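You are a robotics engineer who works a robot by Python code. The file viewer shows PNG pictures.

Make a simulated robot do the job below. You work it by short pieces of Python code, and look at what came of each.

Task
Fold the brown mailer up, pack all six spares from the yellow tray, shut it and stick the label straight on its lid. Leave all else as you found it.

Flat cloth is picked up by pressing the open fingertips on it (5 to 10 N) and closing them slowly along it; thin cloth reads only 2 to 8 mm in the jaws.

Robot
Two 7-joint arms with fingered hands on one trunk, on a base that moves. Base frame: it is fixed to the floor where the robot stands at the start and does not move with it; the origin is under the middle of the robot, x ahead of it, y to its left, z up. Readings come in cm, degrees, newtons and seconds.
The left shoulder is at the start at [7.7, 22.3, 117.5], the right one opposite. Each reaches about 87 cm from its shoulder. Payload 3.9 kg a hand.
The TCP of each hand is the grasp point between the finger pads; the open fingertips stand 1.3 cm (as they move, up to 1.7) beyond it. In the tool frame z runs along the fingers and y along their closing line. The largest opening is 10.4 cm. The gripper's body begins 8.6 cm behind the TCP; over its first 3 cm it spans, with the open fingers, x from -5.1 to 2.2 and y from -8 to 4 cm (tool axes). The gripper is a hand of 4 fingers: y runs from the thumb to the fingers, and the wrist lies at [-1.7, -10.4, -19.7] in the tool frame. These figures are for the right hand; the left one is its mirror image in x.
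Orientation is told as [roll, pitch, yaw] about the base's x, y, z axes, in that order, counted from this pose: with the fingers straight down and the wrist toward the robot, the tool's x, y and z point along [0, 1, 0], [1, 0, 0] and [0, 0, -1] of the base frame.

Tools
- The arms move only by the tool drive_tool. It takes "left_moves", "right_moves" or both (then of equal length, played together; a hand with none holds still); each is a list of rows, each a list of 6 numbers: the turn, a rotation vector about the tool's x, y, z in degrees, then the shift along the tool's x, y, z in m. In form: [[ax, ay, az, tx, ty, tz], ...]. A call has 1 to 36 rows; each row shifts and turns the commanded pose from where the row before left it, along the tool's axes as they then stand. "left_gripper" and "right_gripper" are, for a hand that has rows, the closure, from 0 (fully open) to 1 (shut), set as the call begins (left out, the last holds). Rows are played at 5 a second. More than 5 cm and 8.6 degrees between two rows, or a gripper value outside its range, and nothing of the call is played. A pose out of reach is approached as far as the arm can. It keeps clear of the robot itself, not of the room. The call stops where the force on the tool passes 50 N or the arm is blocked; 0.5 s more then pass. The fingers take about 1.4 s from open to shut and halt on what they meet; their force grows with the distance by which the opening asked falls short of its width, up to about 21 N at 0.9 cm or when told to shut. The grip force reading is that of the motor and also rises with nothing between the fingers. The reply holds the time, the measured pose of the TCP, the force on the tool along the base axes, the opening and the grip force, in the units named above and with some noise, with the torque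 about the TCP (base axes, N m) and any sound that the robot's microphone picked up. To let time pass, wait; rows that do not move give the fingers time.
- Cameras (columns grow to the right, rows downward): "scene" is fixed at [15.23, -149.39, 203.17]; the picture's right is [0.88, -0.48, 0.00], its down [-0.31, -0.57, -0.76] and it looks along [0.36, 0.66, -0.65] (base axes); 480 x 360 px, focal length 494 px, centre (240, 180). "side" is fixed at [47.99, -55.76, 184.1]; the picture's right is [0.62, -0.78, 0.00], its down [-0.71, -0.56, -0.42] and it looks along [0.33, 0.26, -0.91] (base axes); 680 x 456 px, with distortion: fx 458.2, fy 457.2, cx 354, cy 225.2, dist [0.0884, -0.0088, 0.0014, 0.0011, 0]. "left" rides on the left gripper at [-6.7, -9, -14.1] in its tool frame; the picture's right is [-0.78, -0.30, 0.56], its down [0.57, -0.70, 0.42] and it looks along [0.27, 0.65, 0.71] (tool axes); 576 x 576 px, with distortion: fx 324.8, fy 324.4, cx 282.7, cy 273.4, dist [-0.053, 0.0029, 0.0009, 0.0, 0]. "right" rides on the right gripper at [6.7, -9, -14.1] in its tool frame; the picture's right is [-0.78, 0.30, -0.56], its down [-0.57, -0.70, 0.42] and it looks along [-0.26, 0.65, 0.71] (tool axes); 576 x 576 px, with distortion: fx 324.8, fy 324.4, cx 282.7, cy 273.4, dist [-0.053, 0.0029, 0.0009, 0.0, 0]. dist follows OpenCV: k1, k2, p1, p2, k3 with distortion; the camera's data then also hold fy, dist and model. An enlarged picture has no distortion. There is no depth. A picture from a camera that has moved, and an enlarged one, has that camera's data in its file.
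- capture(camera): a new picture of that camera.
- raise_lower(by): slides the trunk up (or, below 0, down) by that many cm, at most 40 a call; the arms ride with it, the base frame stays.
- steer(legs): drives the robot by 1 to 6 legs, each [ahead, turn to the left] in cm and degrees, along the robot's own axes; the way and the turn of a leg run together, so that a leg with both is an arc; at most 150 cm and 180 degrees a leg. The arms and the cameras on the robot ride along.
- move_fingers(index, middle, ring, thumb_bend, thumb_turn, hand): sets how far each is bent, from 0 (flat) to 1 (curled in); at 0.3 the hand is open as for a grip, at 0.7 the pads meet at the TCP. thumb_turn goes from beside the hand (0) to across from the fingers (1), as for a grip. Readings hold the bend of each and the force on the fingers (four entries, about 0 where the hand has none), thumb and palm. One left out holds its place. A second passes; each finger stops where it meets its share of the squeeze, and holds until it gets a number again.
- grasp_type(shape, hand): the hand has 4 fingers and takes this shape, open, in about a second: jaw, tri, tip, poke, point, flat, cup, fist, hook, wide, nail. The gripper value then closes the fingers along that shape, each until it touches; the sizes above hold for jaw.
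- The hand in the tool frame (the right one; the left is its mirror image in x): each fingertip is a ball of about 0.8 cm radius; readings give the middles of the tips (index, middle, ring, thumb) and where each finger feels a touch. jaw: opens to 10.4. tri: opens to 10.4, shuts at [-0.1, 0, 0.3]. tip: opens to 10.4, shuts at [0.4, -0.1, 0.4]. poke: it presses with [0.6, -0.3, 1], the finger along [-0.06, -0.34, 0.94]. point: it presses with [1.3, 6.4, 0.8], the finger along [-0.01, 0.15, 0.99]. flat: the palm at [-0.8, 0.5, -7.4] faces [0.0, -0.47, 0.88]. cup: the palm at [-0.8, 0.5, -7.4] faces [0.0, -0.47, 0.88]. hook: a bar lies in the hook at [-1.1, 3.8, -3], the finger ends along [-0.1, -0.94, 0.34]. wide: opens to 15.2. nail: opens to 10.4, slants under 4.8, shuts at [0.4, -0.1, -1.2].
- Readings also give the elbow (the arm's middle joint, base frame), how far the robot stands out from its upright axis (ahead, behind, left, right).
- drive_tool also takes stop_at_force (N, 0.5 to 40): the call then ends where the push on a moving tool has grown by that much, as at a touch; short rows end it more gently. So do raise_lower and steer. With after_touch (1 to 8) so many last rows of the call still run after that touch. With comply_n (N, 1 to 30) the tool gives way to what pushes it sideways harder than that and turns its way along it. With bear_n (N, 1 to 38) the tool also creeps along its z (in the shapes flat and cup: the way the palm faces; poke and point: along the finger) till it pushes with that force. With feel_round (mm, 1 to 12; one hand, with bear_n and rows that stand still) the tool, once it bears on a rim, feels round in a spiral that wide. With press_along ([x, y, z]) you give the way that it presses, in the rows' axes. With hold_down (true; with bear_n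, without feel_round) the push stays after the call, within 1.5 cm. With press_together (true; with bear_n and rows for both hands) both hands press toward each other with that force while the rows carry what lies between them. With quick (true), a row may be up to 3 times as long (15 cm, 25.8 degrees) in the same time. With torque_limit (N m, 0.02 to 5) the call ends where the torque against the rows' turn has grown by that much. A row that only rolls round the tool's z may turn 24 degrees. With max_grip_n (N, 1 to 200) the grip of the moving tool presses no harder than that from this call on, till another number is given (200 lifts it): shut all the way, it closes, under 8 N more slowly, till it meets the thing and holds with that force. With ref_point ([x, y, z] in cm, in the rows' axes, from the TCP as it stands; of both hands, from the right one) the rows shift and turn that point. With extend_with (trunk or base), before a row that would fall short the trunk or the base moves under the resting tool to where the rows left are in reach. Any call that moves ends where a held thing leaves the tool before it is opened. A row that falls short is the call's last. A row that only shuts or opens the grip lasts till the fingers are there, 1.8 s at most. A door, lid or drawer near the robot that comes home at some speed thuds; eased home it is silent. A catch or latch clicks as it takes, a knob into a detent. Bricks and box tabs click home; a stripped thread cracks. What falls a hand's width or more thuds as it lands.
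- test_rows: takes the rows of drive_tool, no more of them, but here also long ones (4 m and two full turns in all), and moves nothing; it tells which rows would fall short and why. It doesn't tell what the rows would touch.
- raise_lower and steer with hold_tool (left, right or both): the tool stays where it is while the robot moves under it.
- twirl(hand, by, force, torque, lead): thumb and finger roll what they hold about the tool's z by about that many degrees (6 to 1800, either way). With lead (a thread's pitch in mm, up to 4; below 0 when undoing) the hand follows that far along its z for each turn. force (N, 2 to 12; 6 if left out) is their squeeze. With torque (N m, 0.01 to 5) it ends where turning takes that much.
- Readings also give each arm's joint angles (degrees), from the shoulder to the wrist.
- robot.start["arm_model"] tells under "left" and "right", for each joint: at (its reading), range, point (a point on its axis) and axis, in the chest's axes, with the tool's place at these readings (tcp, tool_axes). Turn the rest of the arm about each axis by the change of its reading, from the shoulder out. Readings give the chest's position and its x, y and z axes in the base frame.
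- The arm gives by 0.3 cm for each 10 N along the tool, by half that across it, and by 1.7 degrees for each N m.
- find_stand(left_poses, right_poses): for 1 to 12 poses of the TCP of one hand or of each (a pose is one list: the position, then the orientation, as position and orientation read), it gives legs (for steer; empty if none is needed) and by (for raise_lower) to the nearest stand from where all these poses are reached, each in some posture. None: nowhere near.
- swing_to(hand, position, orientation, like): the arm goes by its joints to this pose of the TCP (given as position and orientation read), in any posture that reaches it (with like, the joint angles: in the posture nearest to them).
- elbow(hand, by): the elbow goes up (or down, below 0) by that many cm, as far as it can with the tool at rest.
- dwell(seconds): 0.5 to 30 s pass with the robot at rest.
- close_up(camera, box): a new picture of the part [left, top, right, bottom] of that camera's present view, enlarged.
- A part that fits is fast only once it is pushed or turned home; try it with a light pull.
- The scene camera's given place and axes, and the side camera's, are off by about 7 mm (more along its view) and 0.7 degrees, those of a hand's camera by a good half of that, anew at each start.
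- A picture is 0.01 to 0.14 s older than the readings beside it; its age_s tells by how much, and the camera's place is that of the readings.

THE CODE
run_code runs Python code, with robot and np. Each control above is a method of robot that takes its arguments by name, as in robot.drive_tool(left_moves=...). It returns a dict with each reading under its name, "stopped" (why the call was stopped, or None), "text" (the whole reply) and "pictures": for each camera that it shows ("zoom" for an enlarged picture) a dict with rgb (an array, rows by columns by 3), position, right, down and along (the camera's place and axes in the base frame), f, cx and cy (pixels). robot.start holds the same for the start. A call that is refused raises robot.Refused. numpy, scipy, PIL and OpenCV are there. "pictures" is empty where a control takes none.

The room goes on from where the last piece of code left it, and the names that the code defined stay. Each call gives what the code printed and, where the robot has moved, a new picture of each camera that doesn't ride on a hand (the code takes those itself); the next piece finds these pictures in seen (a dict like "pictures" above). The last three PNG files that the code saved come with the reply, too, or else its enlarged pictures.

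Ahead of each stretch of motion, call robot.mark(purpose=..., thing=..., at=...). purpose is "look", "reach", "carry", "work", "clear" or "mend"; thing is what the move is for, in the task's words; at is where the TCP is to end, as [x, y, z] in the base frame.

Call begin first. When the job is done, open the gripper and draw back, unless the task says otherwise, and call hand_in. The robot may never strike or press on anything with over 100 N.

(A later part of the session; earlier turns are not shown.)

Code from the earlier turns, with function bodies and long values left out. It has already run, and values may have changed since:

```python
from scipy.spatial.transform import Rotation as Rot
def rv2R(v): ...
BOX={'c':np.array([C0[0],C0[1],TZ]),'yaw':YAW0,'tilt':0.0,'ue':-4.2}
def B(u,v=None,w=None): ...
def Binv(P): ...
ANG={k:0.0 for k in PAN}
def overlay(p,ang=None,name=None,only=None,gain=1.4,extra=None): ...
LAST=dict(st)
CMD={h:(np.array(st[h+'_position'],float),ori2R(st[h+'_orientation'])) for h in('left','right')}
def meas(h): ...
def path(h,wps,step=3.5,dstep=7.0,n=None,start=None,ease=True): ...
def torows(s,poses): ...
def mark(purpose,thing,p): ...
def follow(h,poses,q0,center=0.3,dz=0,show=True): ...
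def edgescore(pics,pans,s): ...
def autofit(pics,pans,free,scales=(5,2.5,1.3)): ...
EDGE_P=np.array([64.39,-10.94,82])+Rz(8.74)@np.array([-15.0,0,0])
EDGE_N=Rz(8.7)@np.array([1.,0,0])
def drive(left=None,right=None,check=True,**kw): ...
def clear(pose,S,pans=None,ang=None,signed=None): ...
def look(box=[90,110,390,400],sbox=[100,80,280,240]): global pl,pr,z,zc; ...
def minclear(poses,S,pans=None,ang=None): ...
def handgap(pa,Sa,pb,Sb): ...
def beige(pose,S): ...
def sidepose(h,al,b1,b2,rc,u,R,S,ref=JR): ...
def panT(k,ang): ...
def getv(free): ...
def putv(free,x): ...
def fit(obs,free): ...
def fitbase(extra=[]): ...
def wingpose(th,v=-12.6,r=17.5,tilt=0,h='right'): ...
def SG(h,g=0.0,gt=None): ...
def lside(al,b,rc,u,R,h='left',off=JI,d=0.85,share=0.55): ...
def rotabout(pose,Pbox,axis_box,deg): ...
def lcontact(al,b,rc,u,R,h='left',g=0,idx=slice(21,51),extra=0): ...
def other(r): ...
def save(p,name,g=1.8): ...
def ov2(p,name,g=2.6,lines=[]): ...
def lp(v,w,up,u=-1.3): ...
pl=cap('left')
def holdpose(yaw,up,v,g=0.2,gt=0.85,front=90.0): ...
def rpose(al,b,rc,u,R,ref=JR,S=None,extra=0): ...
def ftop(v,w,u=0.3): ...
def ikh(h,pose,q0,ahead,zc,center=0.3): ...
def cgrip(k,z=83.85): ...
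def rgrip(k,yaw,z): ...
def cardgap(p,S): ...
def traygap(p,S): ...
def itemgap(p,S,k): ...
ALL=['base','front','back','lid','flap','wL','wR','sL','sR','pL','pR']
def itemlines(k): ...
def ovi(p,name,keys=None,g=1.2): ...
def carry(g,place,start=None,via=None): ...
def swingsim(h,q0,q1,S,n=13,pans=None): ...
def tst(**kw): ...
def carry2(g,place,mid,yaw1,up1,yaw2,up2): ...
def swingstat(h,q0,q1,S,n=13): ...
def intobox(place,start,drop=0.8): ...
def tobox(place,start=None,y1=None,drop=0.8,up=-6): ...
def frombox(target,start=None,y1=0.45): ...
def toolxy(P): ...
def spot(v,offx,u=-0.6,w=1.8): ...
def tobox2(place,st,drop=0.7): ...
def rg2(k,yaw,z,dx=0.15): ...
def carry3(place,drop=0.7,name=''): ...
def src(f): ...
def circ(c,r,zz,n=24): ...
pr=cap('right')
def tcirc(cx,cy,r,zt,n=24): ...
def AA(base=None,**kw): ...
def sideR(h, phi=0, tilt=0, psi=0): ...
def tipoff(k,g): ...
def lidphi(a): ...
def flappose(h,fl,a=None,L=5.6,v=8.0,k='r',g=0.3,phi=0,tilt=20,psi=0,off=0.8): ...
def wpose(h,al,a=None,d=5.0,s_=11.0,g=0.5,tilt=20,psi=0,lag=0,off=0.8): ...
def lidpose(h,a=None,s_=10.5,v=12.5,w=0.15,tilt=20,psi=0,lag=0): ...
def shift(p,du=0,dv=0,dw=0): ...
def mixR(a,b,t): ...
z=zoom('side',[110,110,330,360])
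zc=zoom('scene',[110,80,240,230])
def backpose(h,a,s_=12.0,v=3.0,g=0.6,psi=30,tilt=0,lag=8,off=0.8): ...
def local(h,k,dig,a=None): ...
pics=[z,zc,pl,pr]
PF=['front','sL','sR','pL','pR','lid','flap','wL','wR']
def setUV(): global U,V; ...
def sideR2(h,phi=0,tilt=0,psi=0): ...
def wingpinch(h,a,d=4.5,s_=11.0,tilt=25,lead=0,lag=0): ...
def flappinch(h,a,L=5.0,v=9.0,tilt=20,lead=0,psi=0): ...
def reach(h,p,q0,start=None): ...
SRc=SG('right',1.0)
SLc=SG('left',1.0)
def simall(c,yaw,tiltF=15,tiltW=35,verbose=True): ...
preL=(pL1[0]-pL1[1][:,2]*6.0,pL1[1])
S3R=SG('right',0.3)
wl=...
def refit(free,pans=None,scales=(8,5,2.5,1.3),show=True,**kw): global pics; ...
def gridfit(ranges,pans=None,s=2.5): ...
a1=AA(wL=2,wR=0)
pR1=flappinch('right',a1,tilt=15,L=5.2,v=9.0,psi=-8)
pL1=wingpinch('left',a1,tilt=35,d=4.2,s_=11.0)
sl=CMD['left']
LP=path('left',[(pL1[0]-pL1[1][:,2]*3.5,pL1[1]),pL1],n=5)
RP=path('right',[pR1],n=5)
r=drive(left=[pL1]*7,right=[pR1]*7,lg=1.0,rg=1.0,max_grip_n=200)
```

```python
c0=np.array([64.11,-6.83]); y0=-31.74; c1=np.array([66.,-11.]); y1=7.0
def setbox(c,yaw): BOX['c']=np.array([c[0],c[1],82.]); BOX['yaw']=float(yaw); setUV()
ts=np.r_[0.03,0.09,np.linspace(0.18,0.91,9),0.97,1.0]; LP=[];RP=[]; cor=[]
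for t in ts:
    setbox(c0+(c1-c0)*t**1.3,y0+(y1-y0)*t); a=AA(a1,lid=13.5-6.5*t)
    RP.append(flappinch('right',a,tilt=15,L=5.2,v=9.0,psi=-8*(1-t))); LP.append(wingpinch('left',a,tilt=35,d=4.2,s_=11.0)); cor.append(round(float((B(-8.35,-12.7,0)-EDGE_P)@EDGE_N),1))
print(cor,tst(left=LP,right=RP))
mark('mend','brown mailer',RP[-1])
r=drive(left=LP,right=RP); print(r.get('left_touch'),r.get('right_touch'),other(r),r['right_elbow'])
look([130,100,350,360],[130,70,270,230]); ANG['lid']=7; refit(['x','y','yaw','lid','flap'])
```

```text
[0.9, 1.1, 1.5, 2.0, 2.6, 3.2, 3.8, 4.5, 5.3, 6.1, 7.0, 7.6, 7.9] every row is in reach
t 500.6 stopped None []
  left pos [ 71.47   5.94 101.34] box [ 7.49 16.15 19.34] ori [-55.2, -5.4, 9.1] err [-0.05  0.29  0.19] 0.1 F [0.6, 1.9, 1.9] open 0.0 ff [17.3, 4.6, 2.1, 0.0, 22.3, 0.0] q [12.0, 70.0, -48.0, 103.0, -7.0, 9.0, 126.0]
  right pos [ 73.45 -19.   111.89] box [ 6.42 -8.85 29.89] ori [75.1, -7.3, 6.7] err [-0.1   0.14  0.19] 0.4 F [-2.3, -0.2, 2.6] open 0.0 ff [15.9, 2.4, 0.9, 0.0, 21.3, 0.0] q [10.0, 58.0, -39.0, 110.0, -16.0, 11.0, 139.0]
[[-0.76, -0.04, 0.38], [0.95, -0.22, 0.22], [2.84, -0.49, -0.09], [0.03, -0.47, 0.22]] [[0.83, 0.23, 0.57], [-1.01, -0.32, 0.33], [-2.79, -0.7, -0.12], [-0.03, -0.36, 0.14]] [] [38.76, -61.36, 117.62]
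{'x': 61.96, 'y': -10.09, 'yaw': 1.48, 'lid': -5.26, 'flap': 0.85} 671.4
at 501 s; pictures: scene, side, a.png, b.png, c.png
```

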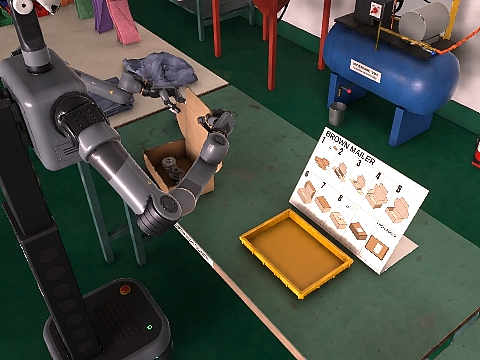

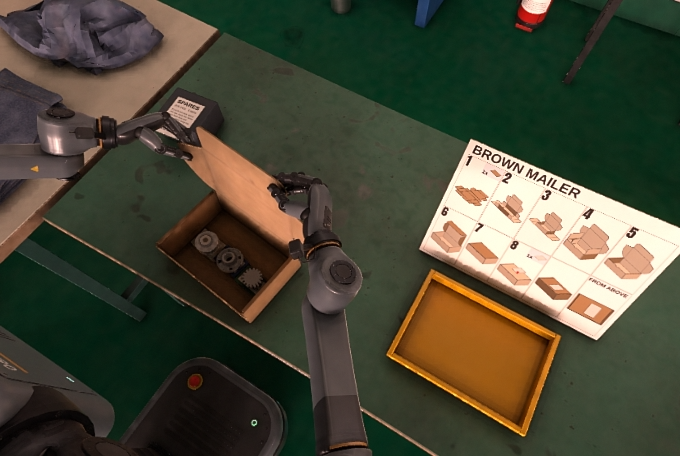

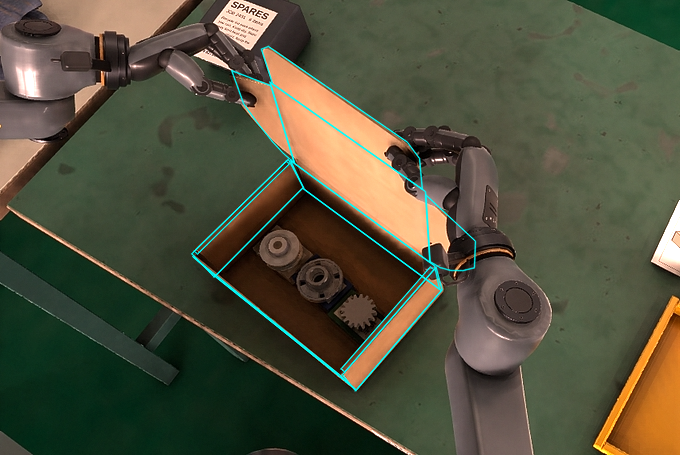

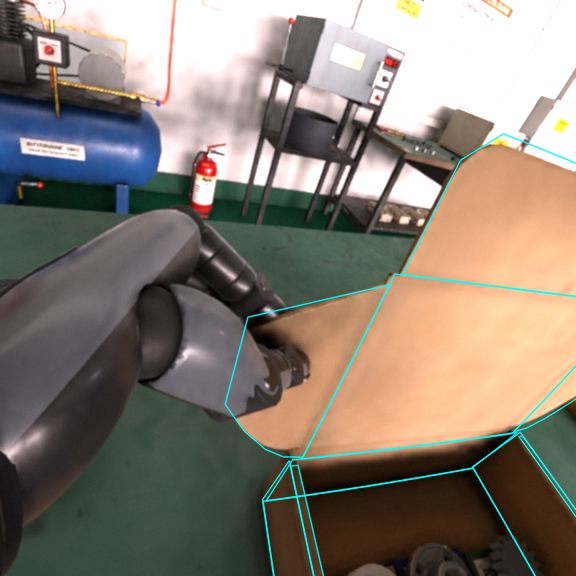

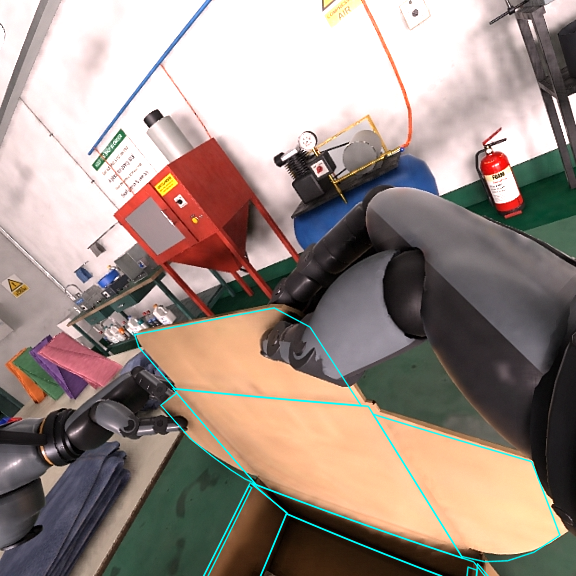

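```python
def inpan(h,k,a=None):
    R,o=panT(k,a or ANG); return (Binv(meas(h)[0])-o)@R
fr=inpan('right','flap')-[32.65,0,0]; wl_=inpan('left','wL')-[16.25,11.65,0]; print(fr,wl_)
L0=fr[0]; v0=-fr[1]; sl=CMD['left']; qR=np.array(LAST['right_joint angles'])
print(Rot.from_matrix(flappinch('right',ANG,tilt=15)[1].T@CMD['right'][1]).as_rotvec(degrees=True))
fs=[(4,-4,13),(9,-3,16),(14,-2,19),(20,-1,21),(27,0,22),(34,0,22),(41,0,22),(48,0,22),(55,0,22),(62,0,22),(69,0,22),(76,0,22),(83,0,22),(90,0,22),(96,0,22),(100,0,22)]
FP=[flappinch('right',AA(flap=f,lid=l),L=L0,v=v0,tilt=15,lead=b,psi=max(-4,-4+f/10)*1.0 if f<40 else 0) for f,l,b in fs]
LPs=[rotabout(sl,(8.35,0,8.2),(0,-1,0),l-ANG['lid']) for f,l,b in fs]
print(np.array(torows(CMD['right'],FP))[:4].round(3)); print(tst(left=LPs,right=FP)); print([(int(q[5]),int(m)) for q,e,m in follow('right',FP,qR,show=False)])
mark('work','tuck flap of the brown mailer',FP[-1])
r=drive(left=LPs[:8],right=FP[:8]); print(r.get('left_touch'),r.get('right_touch'),other(r))
look([130,100,350,360],[130,70,270,230]); pics=[z,zc,pl,pr]
gridfit({'lid':np.arange(-8,12,3.),'flap':np.arange(20,66,5.)},['lid','flap','wL','wR']); refit(['x','y','yaw','lid','flap'],scales=(5,2.5,1.3))
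```

```text
[ 5.46 -9.2   0.1 ] [11.23  4.13  0.12]
[  1.99   0.05 -13.93]
[[-2.82 -0.98 -2.87  0.   -0.01  0.  ]
 [-2.83 -0.51 -8.68  0.   -0.01  0.  ]
 [-2.83 -0.43 -8.68  0.   -0.01 -0.  ]
 [-2.93 -0.35 -8.69  0.   -0.01 -0.  ]]
every row is in reach
[(8, 31), (13, 32), (18, 34), (25, 36), (33, 38), (40, 41), (47, 42), (53, 40), (59, 39), (66, 38), (72, 37), (78, 36), (84, 30), (89, 25), (91, 23), (92, 22)]
Traceback (most recent call last):
  File "code222", line 11, in <module>
    r=drive(left=LPs[:8],right=FP[:8]); print(r.get('left_touch'),r.get('right_touch'),other(r))
  File "code39", line 10, in drive
    r=_drive(left=left,right=right,**kw)
  File "code13", line 85, in drive
    r=upd(robot.drive_tool(**a,**kw))
          ~~~~~~~~~~~~~~~~^^^^^^^^^^
Refused: row 2 steps farther than a row can; nothing moved
at 501 s; pictures: scene, side
```

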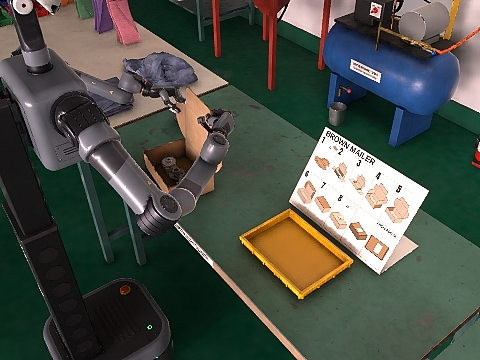

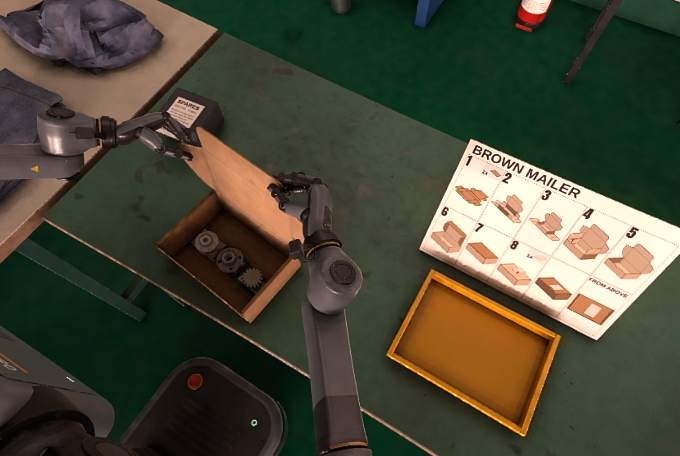

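```python
fs=[(4,-4.5,13),(8,-3.5,15.5),(12,-2.5,18),(16.5,-1.5,20),(22,-0.7,21.5),(28,0,22),(35,0,22),(42,0,22),(49,0,22),(56,0,22),(63,0,22),(70,0,22),(77,0,22),(84,0,22),(91,0,22),(97,0,22),(100,0,22)]
FP=[flappinch('right',AA(flap=f,lid=l),L=L0,v=v0,tilt=15,lead=b,psi=-4+f/10 if f<40 else 0) for f,l,b in fs]
LPs=[rotabout(sl,(8.35,0,8.2),(0,-1,0),l-ANG['lid']) for f,l,b in fs]
print(np.linalg.norm(np.array(torows(CMD['right'],FP))[:,:3],axis=1).round(1))
r=drive(left=LPs[:9],right=FP[:9]); print(r.get('left_touch'),r.get('right_touch'),other(r))
look([130,100,350,360],[130,70,270,230]); pics=[z,zc,pl,pr]
gridfit({'lid':np.arange(-8,12,3.),'flap':np.arange(20,66,5.)},['lid','flap','wL','wR']); refit(['x','y','yaw','lid','flap'],scales=(5,2.5,1.3))
```

```text
[3.7 7.6 7.6 7.6 8.  7.4 7.2 7.1 7.  7.  7.  7.  7.  7.  7.  6.  3. ]
t 503.0 stopped None []
  left pos [ 70.33   5.9  101.43] box [ 8.78 15.77 19.43] ori [-55.7, -10.2, 9.0] err [-0.18  0.28  0.18] 0.5 F [-2.0, 2.3, -0.6] open 0.0 ff [13.0, 5.2, 4.0, 0.0, 22.9, 0.0] q [3.0, 65.0, -39.0, 104.0, -9.0, 10.0, 119.0]
  right pos [ 67.01 -19.17 110.6 ] box [ 4.81 -9.2  28.6 ] ori [75.7, -69.2, 0.3] err [-0.25 -0.01  0.21] 0.7 F [-1.4, -3.5, 3.5] open 0.0 ff [22.2, 2.7, 0.1, 0.0, 24.2, 0.0] q [-11.0, 17.0, -18.0, 97.0, -31.0, 54.0, 75.0]
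[[-0.7, -0.18, 0.47], [1.11, -0.24, 0.35], [2.8, -0.33, -0.05], [0.15, -0.53, 0.25]] [[1.03, 0.56, 0.49], [-0.81, -0.37, 0.14], None, [-0.03, -0.33, 0.24]] []
(np.float64(343.85506500730384), (np.float64(4.0), np.float64(35.0)))
{'x': 62.22, 'y': -10.21, 'yaw': 1.4, 'lid': 4.15, 'flap': 37.9} 642.3
at 503 s; pictures: scene, side, a.png, b.png, c.png
```

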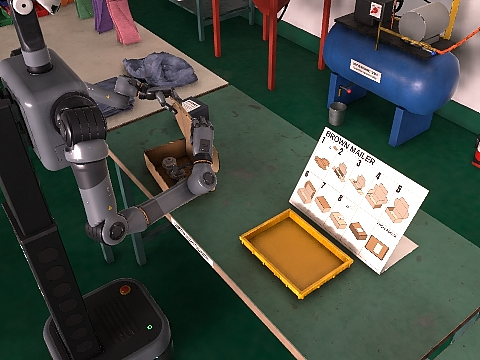

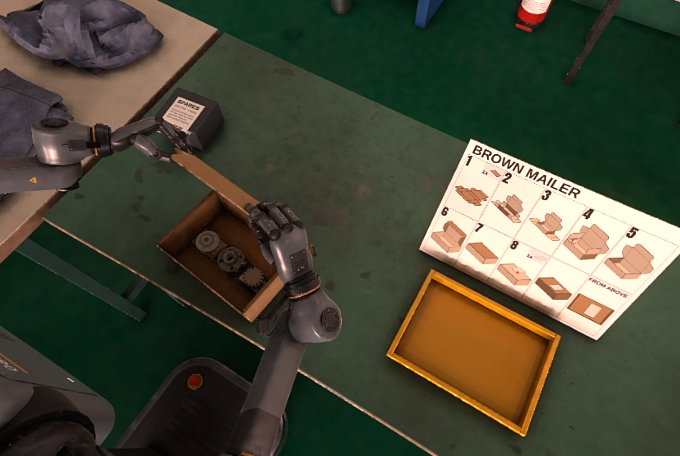

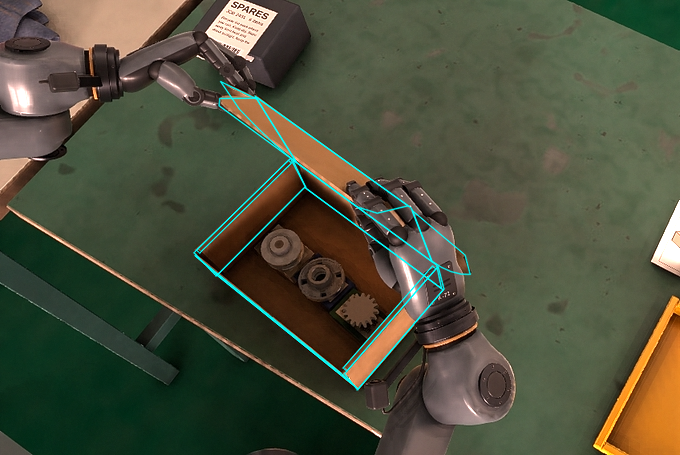

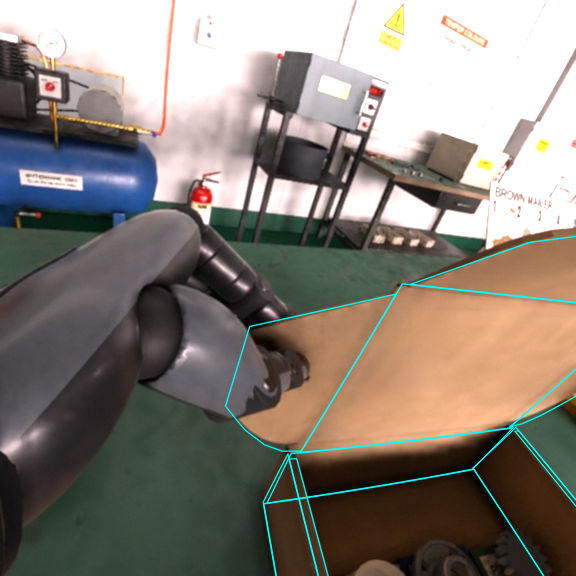

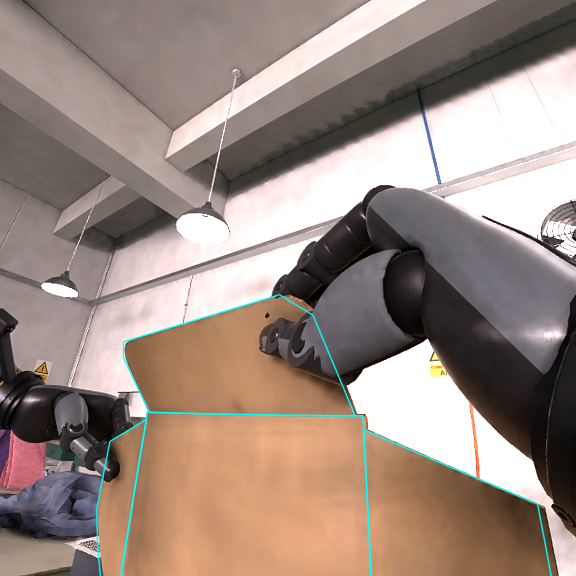

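```python
fr=inpan('right','flap')-[32.65,0,0]; print(fr,local('right','flap','i')-[32.65,0,0],local('right','flap','t')-[32.65,0,0])
qR=np.array(LAST['right_joint angles']); sl=CMD['left']
fs=[(43,3.7,28.5),(50,3.2,28),(57.5,2.7,27),(65,2.2,26),(72.5,1.7,25),(80,1.2,24),(87.5,0.7,23),(94.5,0.3,22),(100,0,21.5),(103,0,21)]
FP=[flappinch('right',AA(flap=f,lid=l),L=fr[0]-0.3*(f-38)/65,v=-fr[1],tilt=15,lead=b) for f,l,b in fs]
print(np.array(torows(CMD['right'],FP)).round(3)[:3]); print(tst(right=FP)); print([(int(q[5]),int(m)) for q,e,m in follow('right',FP,qR,show=False)],clear(FP[-1],SRc,['lid','wR','pR'],AA(flap=103,lid=0)))
r=drive(left=[sl],right=FP); print(r.get('left_touch'),r.get('right_touch'),other(r))
look([130,100,350,360],[130,70,270,230]); pics=[z,zc,pl,pr]
gridfit({'lid':np.arange(-8,12,3.),'flap':np.arange(60,116,5.)},['lid','flap','wL','wR']); refit(['x','y','yaw','lid','flap'],scales=(5,2.5,1.3))
```

```text
[ 5.15 -9.08  0.14] [ 6.14 -8.39 -0.5 ] [ 5.   -8.84  0.91]
[[-1.11 -0.07 -4.05  0.   -0.   -0.  ]
 [-1.55 -0.   -5.8   0.   -0.01 -0.  ]
 [-1.55 -0.   -5.8   0.   -0.01 -0.  ]]
every row is in reach
[(58, 39), (63, 38), (68, 37), (74, 37), (79, 35), (84, 30), (89, 25), (91, 23), (92, 22), (93, 21)] {'lid': (2.24, 50), 'wR': (0.94, 15), 'pR': (6.72, 19)}
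t 505.3 stopped None []
  left pos [ 70.46   6.04 101.37] box [ 8.64 16.04 19.37] ori [-55.8, -10.1, 9.3] err [-0.05  0.42  0.12] 0.6 F [1.4, 4.3, 0.7] open 0.0 ff [15.2, 5.4, 2.2, 0.0, 20.6, 0.1] q [3.0, 65.0, -39.0, 104.0, -9.0, 10.0, 119.0]
  right pos [ 66.25 -19.22 105.81] box [ 3.81 -9.11 23.81] ori [-105.6, -58.0, -178.4] err [-0.39 -0.04  0.04] 0.7 F [-2.7, -5.1, -1.7] open 0.0 ff [21.0, 3.0, 0.0, 0.0, 24.5, 0.0] q [8.0, 15.0, -18.0, 64.0, -33.0, 98.0, 27.0]
[[-0.75, 0.01, 0.39], [1.17, -0.3, 0.36], [2.85, -0.45, 0.09], [0.11, -0.43, 0.31]] [[0.87, 0.52, 0.5], [-0.89, -0.27, 0.2], None, [-0.23, -0.28, 0.3]] []
(np.float64(357.6708011817064), (np.float64(1.0), np.float64(100.0)))
{'x': 62.55, 'y': -10.37, 'yaw': 3.3, 'lid': 1.41, 'flap': 101.24} 677.2
at 505 s; pictures: scene, side, a.png, b.png, c.png
```

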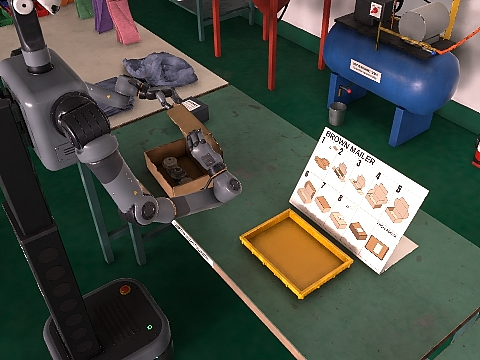

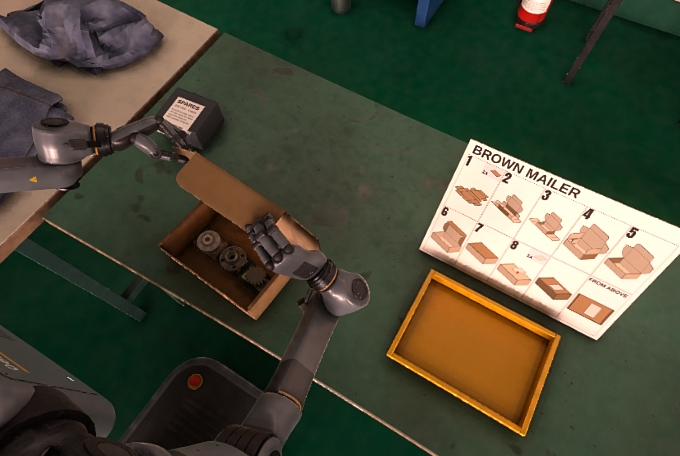

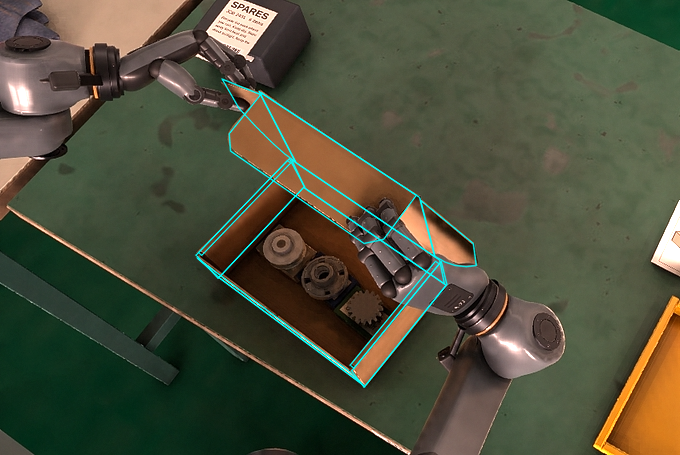

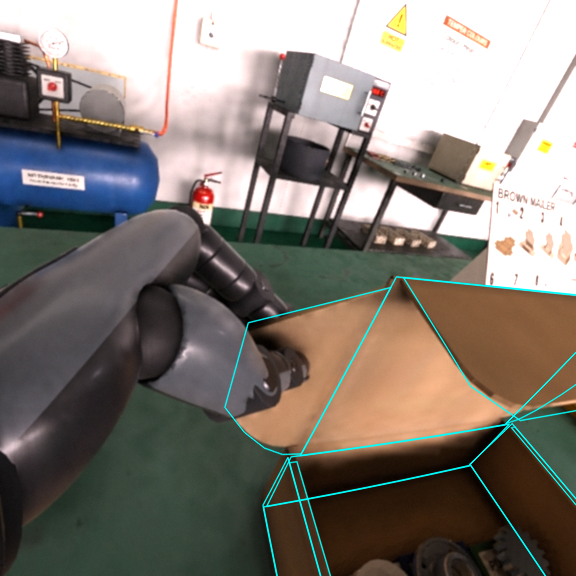

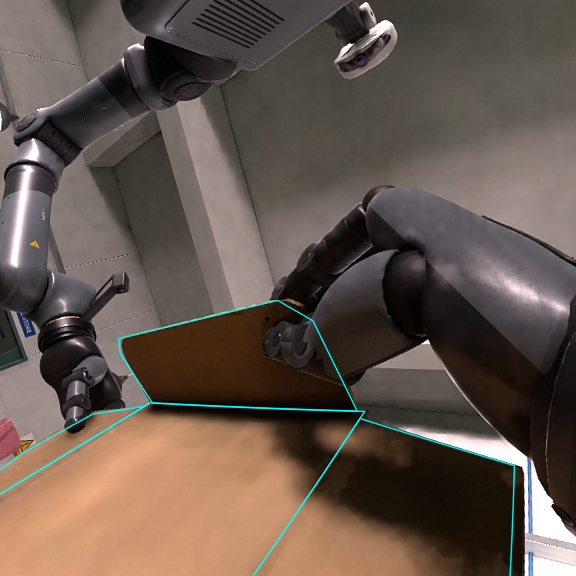

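```python
st=CMD['right']; qR=np.array(LAST['right_joint angles']); a2=AA(flap=62,wR=0,wL=2,lid=1)
wl_=inpan('left','wL')-[16.25,11.65,0]; print(wl_)
pR2=wingpinch('right',a2,tilt=35,d=4.2,s_=11.2); preR=(pR2[0]-pR2[1][:,2]*5.5,pR2[1])
S35=SG('right',0.35)
wr=[(B(3.3,-12,25),mixR(st[1],preR[1],0.17)),(B(3.5,-16.5,26.2),mixR(st[1],preR[1],0.38)),(B(6,-20.5,26),mixR(st[1],preR[1],0.7)),preR,(pR2[0]-pR2[1][:,2]*2.5,pR2[1])]
RP=[st]+path('right',wr,step=3.5,dstep=8)
print(len(RP),tst(right=RP)); print(minclear(RP,S35,['lid','wR','pR','sR'],a2)); print([c[1] for c in minclear(RP,S35,['flap'],a2)])
print([(int(m)) for q,e,m in follow('right',RP,qR,show=False)])
```

```text
[11.17  4.26 -0.11]
19 every row is in reach
[('wR', 1.57, 15, 7.5), ('lid', 2.2, 60, 8.1), ('lid', 2.8, 60, 8.8), ('lid', 3.4, 60, 9.6), ('wR', 3.99, 60, 10.7), ('wR', 4.51, 60, 12.0), ('wR', 4.97, 60, 13.4), ('wR', 5.35, 60, 14.8), ('wR', 5.57, 60, 16.2), ('wR', 5.61, 50, 17.7), ('wR', 5.36, 50, 19.3), ('wR', 5.17, 50, 21.0), ('wR', 4.93, 50, 22.5), ('wR', 4.65, 50, 22.7), ('wR', 4.23, 40, 22.6), ('wR', 3.87, 40, 21.5), ('wR', 3.67, 40, 19.9), ('wR', 3.25, 30, 18.3), ('wR', 3.1, 58, 17.1)]
[-0.76, -0.84, -0.13, 0.32, 1.24, 2.29, 3.37, 4.24, 5.19, 6.2, 7.07, 7.66, 7.88, 7.89, 7.86, 7.96, 8.18, 7.98, 6.87]
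[20, 23, 29, 36, 42, 48, 47, 43, 40, 37, 34, 32, 29, 28, 27, 27, 27, 27, 27]
at 505 s; pictures: scene, side
```

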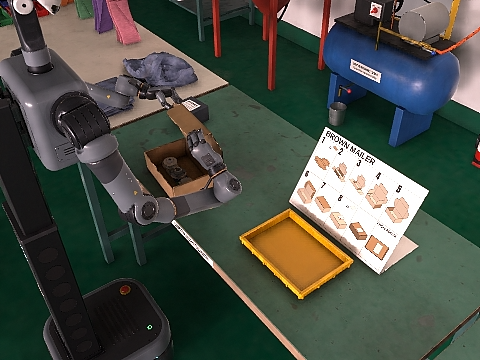

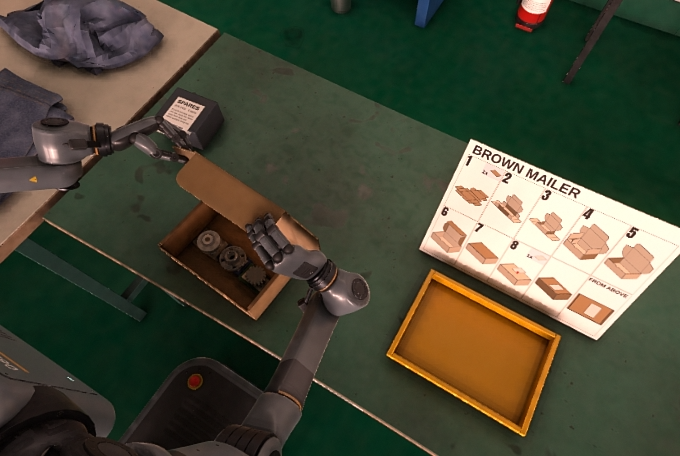

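```python
wr=[(B(3.3,-11.2,25.6),mixR(st[1],preR[1],0.17)),(B(3.8,-16.0,26.4),mixR(st[1],preR[1],0.40)),(B(6,-20.0,25.5),mixR(st[1],preR[1],0.72)),preR,(pR2[0]-pR2[1][:,2]*2.5,pR2[1])]
RP=[st]*2+path('right',wr,step=3.5,dstep=8)
mark('reach','right wing of the brown mailer',pR2)
r=drive(left=[CMD['left']],right=RP,rg=0.35); print(r.get('left_touch'),r.get('right_touch'),other(r))
look([130,100,350,360],[130,70,270,230]); pics=[z,zc,pl,pr]
gridfit({'lid':np.arange(-8,12,3.),'flap':np.arange(35,85,5.)},['lid','flap','wL','wR']); refit(['x','y','yaw','lid','flap'],scales=(5,2.5,1.3))
```

```text
t 511.3 stopped None []
  left pos [ 70.38   5.84 101.28] box [ 8.75 15.73 19.28] ori [-55.8, -10.5, 9.2] err [-0.13  0.22  0.03] 0.3 F [0.6, 1.7, -0.7] open 0.0 ff [13.0, 4.6, 3.2, 0.0, 20.1, 0.1] q [3.0, 65.0, -39.0, 104.0, -9.0, 10.0, 119.0]
  right pos [ 72.23 -27.77 103.01] box [  8.66 -17.93  21.01] ori [55.0, 0.2, 3.3] err [-0.16 -0.04  0.18] 0.3 F [0.0, 1.0, 0.6] open 6.98 ff [0.0, 0.0, 0.1, 0.0, 0.0, 0.0] q [9.0, 76.0, -47.0, 111.0, -23.0, 5.0, 148.0]
[[-0.76, -0.09, 0.4], [1.12, -0.27, 0.25], [2.88, -0.3, 0.07], [-0.01, -0.54, 0.27]] None []
(np.float64(345.7749309293808), (np.float64(4.0), np.float64(50.0)))
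{'x': 62.81, 'y': -10.49, 'yaw': 2.29, 'lid': 3.48, 'flap': 53.46} 730.4
at 511 s; pictures: scene, side, a.png, b.png, c.png
```

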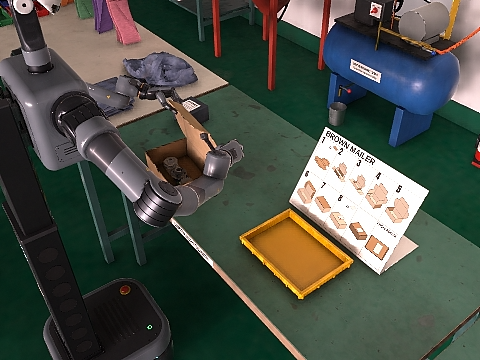

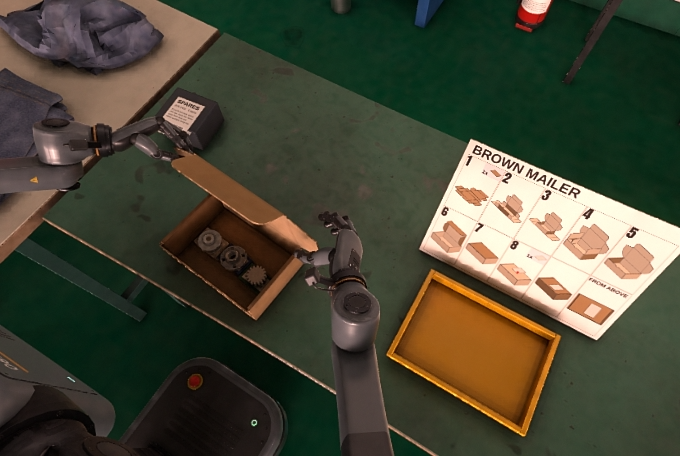

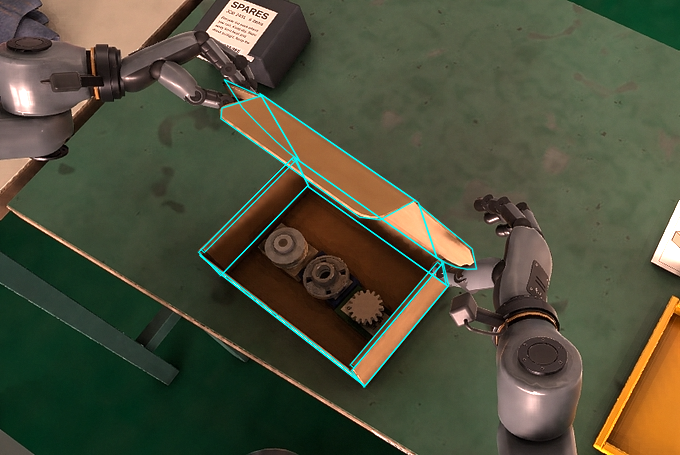

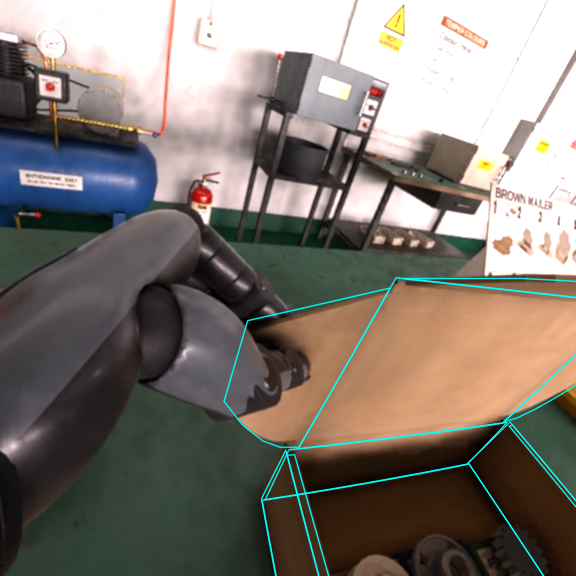

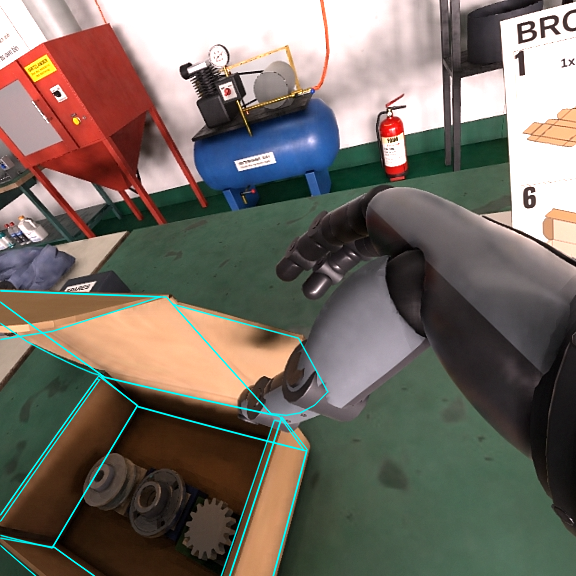

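```python
a2=AA(wR=0,wL=2)
wl_=inpan('left','wL',a2)-[16.25,11.65,0]; print(wl_)
dW=4.2; sW=11.2
pR2=wingpinch('right',a2,tilt=35,d=dW,s_=sW)
r=drive(right=path('right',[pR2],n=3)); print(r.get('right_touch'))
r=drive(right=[pR2]*7,rg=1.0); print(r.get('right_touch'),other(r))
sl=CMD['left']; L_nom=wingpinch('left',a2,tilt=35,d=wl_[1],s_=wl_[0]); dR=Rot.from_matrix(L_nom[1].T@sl[1]).as_rotvec(); print(np.degrees(dR),Binv(sl[0])-Binv(L_nom[0]))
ws=[(1.5,5),(4,11),(8,18),(14,25.5),(20,33),(27,40),(35,47),(43,53),(51,58),(60,62),(69,64.5),(78,66),(86,66),(93,66),(98,66),(100,66)]
WR=[];WL=[]
for i,(al,ps) in enumerate(ws):
    aa=AA(wR=al,wL=al); WR.append(wingpinch('right',aa,tilt=35,d=dW,s_=sW,lead=ps-al))
    p=wingpinch('left',aa,tilt=35,d=wl_[1],s_=wl_[0],lead=ps-al); k=max(0,1-(i+1)/5); WL.append((p[0]+(sl[0]-L_nom[0])*k,p[1]@rv2R(dR*k)))
print(np.linalg.norm(np.array(torows(CMD['left'],WL))[:,:3],axis=1).round(1)); print(tst(left=WL,right=WR),[handgap(a_,SRc,b_,SLc)[0] for a_,b_ in zip(WR,WL)][-3:])
qR=np.array(LAST['right_joint angles']); qL=np.array(LAST['left_joint angles'])
print([int(m) for q,e,m in follow('right',WR,qR,show=False)],[int(m) for q,e,m in follow('left',WL,qL,show=False)])
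mark('work','wings of the brown mailer',WR[-1])
r=drive(left=WL[:9],right=WR[:9]); print(r.get('left_touch'),r.get('right_touch'),other(r))
look([130,100,350,360],[130,70,270,230]); refit(['x','y','yaw','lid','wL','wR'],wL=48,wR=48)
```

```text
[11.09  4.36  0.1 ]
t 512.2 stopped None []
  right pos [ 71.66 -25.93 101.54] box [  8.23 -15.78  19.54] ori [55.0, -2.2, 2.2] err [-0.09  0.06  0.14] 0.2 F [-0.7, -0.9, 0.3] open 6.98 ff [0.1, 0.0, 0.1, 0.1, 0.0, 0.0] q [6.0, 70.0, -46.0, 111.0, -25.0, 1.0, 144.0]
None
t 516.0 stopped None []
  right pos [ 71.67 -25.93 101.54] box [  8.24 -15.78  19.54] ori [54.9, -2.3, 2.3] err [-0.08  0.06  0.14] 0.3 F [0.7, 0.2, -0.1] open 0.01 ff [11.1, 5.4, 3.4, 0.1, 18.9, 0.0] q [6.0, 70.0, -45.0, 111.0, -25.0, 1.0, 144.0]
[[0.66, 0.02, 0.35], [-1.12, -0.07, 0.41], [-2.98, -0.26, 0.1], [-0.01, -0.38, 0.14]] []
[-8.89 -0.29  4.47] [ 0.17 -0.22 -0.03]
[2.7 5.4 6.3 6.8 6.8 7.  7.  6.  5.  4.  2.5 1.5 0.  0.  0.  0. ]
every row is in reach [7.5, 6.7, 6.4]
[27, 26, 24, 22, 20, 19, 20, 21, 23, 24, 24, 24, 24, 24, 24, 24] [38, 35, 31, 27, 24, 22, 21, 21, 22, 22, 23, 23, 24, 24, 24, 24]
t 518.2 stopped None []
  left pos [ 66.96   4.41 101.28] box [ 4.75 14.72 19.28] ori [-56.7, -1.5, 60.4] err [-0.15  0.2   0.12] 0.5 F [0.2, 0.8, -2.0] open 0.0 ff [9.9, 5.1, 6.1, 0.1, 21.0, 0.0] q [-19.0, 30.0, -33.0, 122.0, -42.0, -47.0, 133.0]
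  right pos [ 68.18 -24.7  101.51] box [  4.8  -14.42  19.51] ori [56.8, -1.1, -55.9] err [-0.2  -0.01  0.23] 0.2 F [1.3, -0.1, 1.0] open 0.01 ff [9.8, 5.3, 5.6, 0.0, 19.1, 0.0] q [-8.0, 35.0, -51.0, 122.0, -49.0, -72.0, 150.0]
[[-0.69, -0.21, 0.3], [1.21, -0.2, 0.4], [3.05, 0.0, 0.13], [0.02, -0.53, 0.25]] [[0.67, -0.2, 0.4], [-1.08, -0.02, 0.38], [-2.97, 0.01, 0.09], [0.03, -0.38, 0.38]] []
{'x': 62.24, 'y': -10.37, 'yaw': 1.28, 'lid': 2.19, 'wL': 56.14, 'wR': 54.21} 583.6
at 518 s; pictures: scene, side, a.png, b.png, c.png
```

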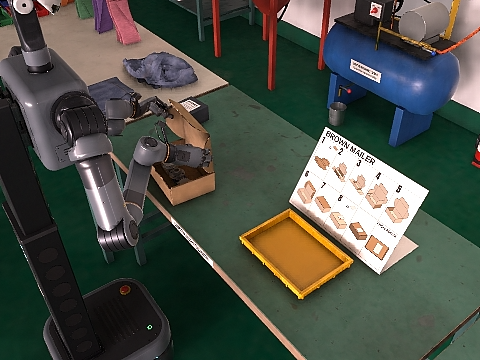

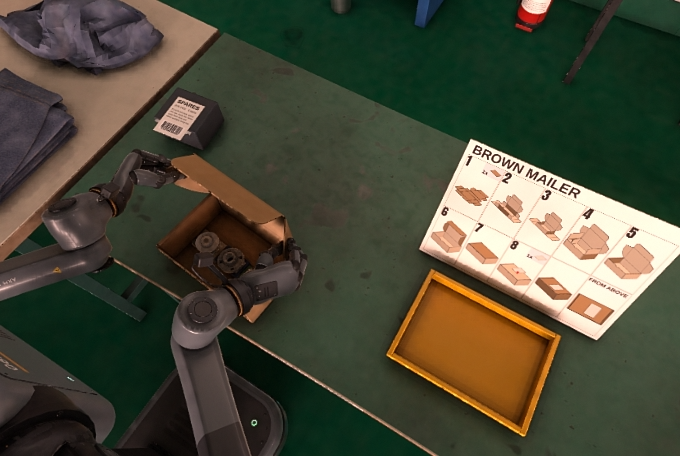

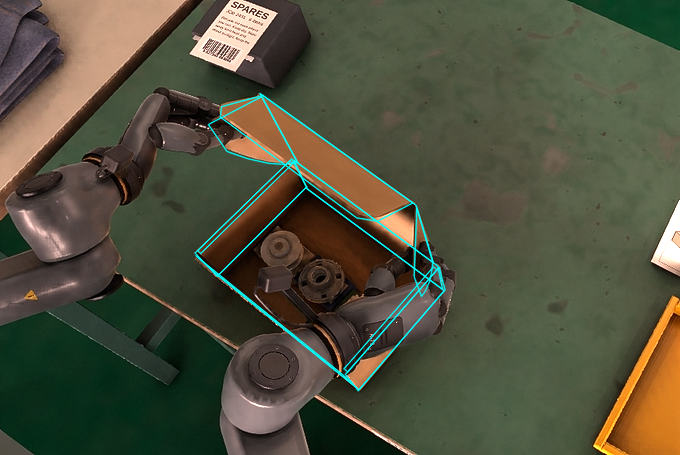

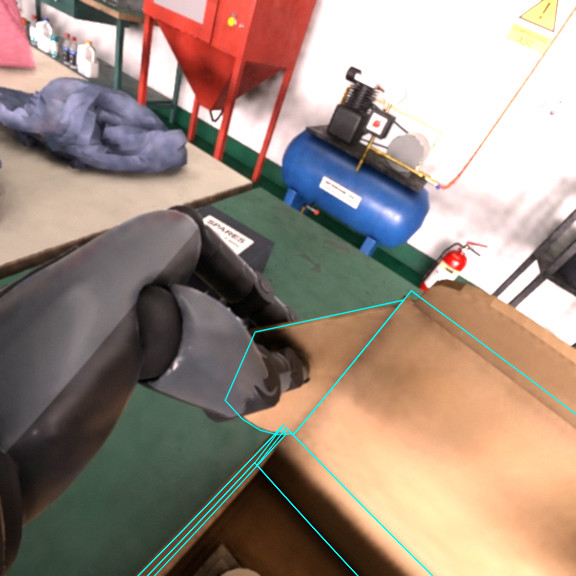

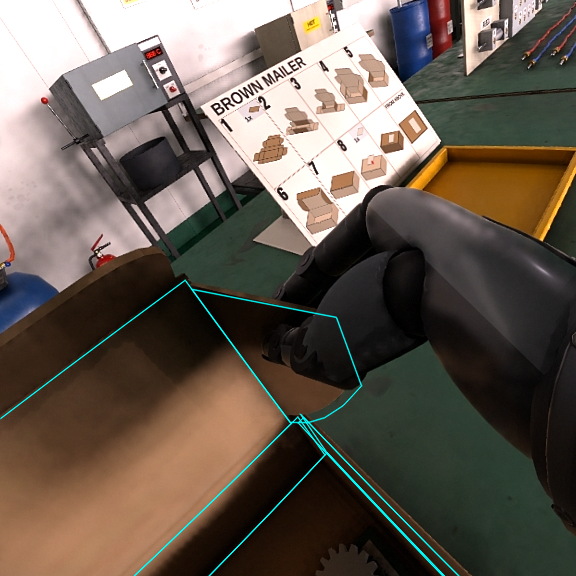

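```python
pr_=inpan('right','wR')-[16.25,-11.65,0]; pl_=inpan('left','wL')-[16.25,11.65,0]; print(pr_,pl_)
ws=[(61,62,2.5),(70,64,3),(79,65,4),(87,66,5),(94,66,6),(99,66,7),(101,66,8)]
def wp2(h,al,ps,l,lag=None):
    q=pr_ if h=='right' else pl_
    return wingpinch(h,AA(wR=al,wL=al,lid=l),tilt=35,d=abs(q[1]),s_=q[0],lead=ps-al,lag=(l-2.5) if lag is None else lag)
WR=[wp2('right',*w) for w in ws]; WL=[wp2('left',*w) for w in ws]
print(np.array(torows(CMD['right'],WR)).round(3)[:2],np.array(torows(CMD['left'],WL)).round(3)[:2],handgap(WR[-1],SRc,WL[-1],SLc))
r=drive(left=WL,right=WR,max_grip_n=10); print(r.get('left_touch'),r.get('right_touch'),other(r),r['left_fingertips'],r['right_fingertips'])
look([130,100,350,360],[130,70,270,230]); refit(['x','y','yaw','lid','wL','wR'],wL=98,wR=98,lid=8)
```

```text
[11.35 -3.92 -0.34] [11.12  4.48 -0.33]
[[-3.83 -0.86  3.25  0.   -0.01 -0.  ]
 [-1.64 -0.    1.15 -0.   -0.01 -0.  ]] [[-2.16  0.84 -2.14  0.   -0.01 -0.  ]
 [-1.64  0.   -1.15  0.   -0.01 -0.  ]] (6.3, (np.int64(18), np.int64(18)))
t 520.1 stopped None []
  left pos [ 64.77   1.45 101.15] box [ 2.79 11.76 19.15] ori [-55.9, -1.0, 68.6] err [-0.12  0.82  0.4 ] 1.4 F [-0.4, 11.9, 1.6] open 0.0 ff [21.0, 3.0, 0.1, 0.0, 12.1, 0.0] q [-21.0, 22.0, -40.0, 122.0, -54.0, -58.0, 137.0]
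  right pos [ 65.73 -21.77 101.4 ] box [  3.23 -11.47  19.4 ] ori [56.2, -0.9, -65.9] err [-0.18 -0.43  0.37] 1.3 F [-0.3, -12.1, 4.2] open 0.01 ff [19.8, 3.4, 0.0, 0.0, 10.1, 0.0] q [-7.0, 23.0, -57.0, 116.0, -57.0, -86.0, 151.0]
[[-0.86, 0.54, 0.65], [0.83, 0.12, 0.9], None, [-0.01, -1.29, -2.21]] [[0.87, 0.56, 0.7], [-0.77, 0.22, 0.96], None, [0.05, -1.21, -2.38]] [] [[-0.68, 0.93, 0.58], [1.11, 0.48, 0.39], [3.0, 0.19, -0.13], [-0.21, -1.07, 0.2]] [[0.79, 1.05, 0.52], [-1.11, 0.58, 0.47], [-2.85, -0.01, 0.0], [0.23, -0.95, 0.22]]
{'x': 61.19, 'y': -10.29, 'yaw': 1.73, 'lid': 3.55, 'wL': 101.41, 'wR': 108.84} 629.3
at 520 s; pictures: scene, side, a.png, b.png, c.png
```

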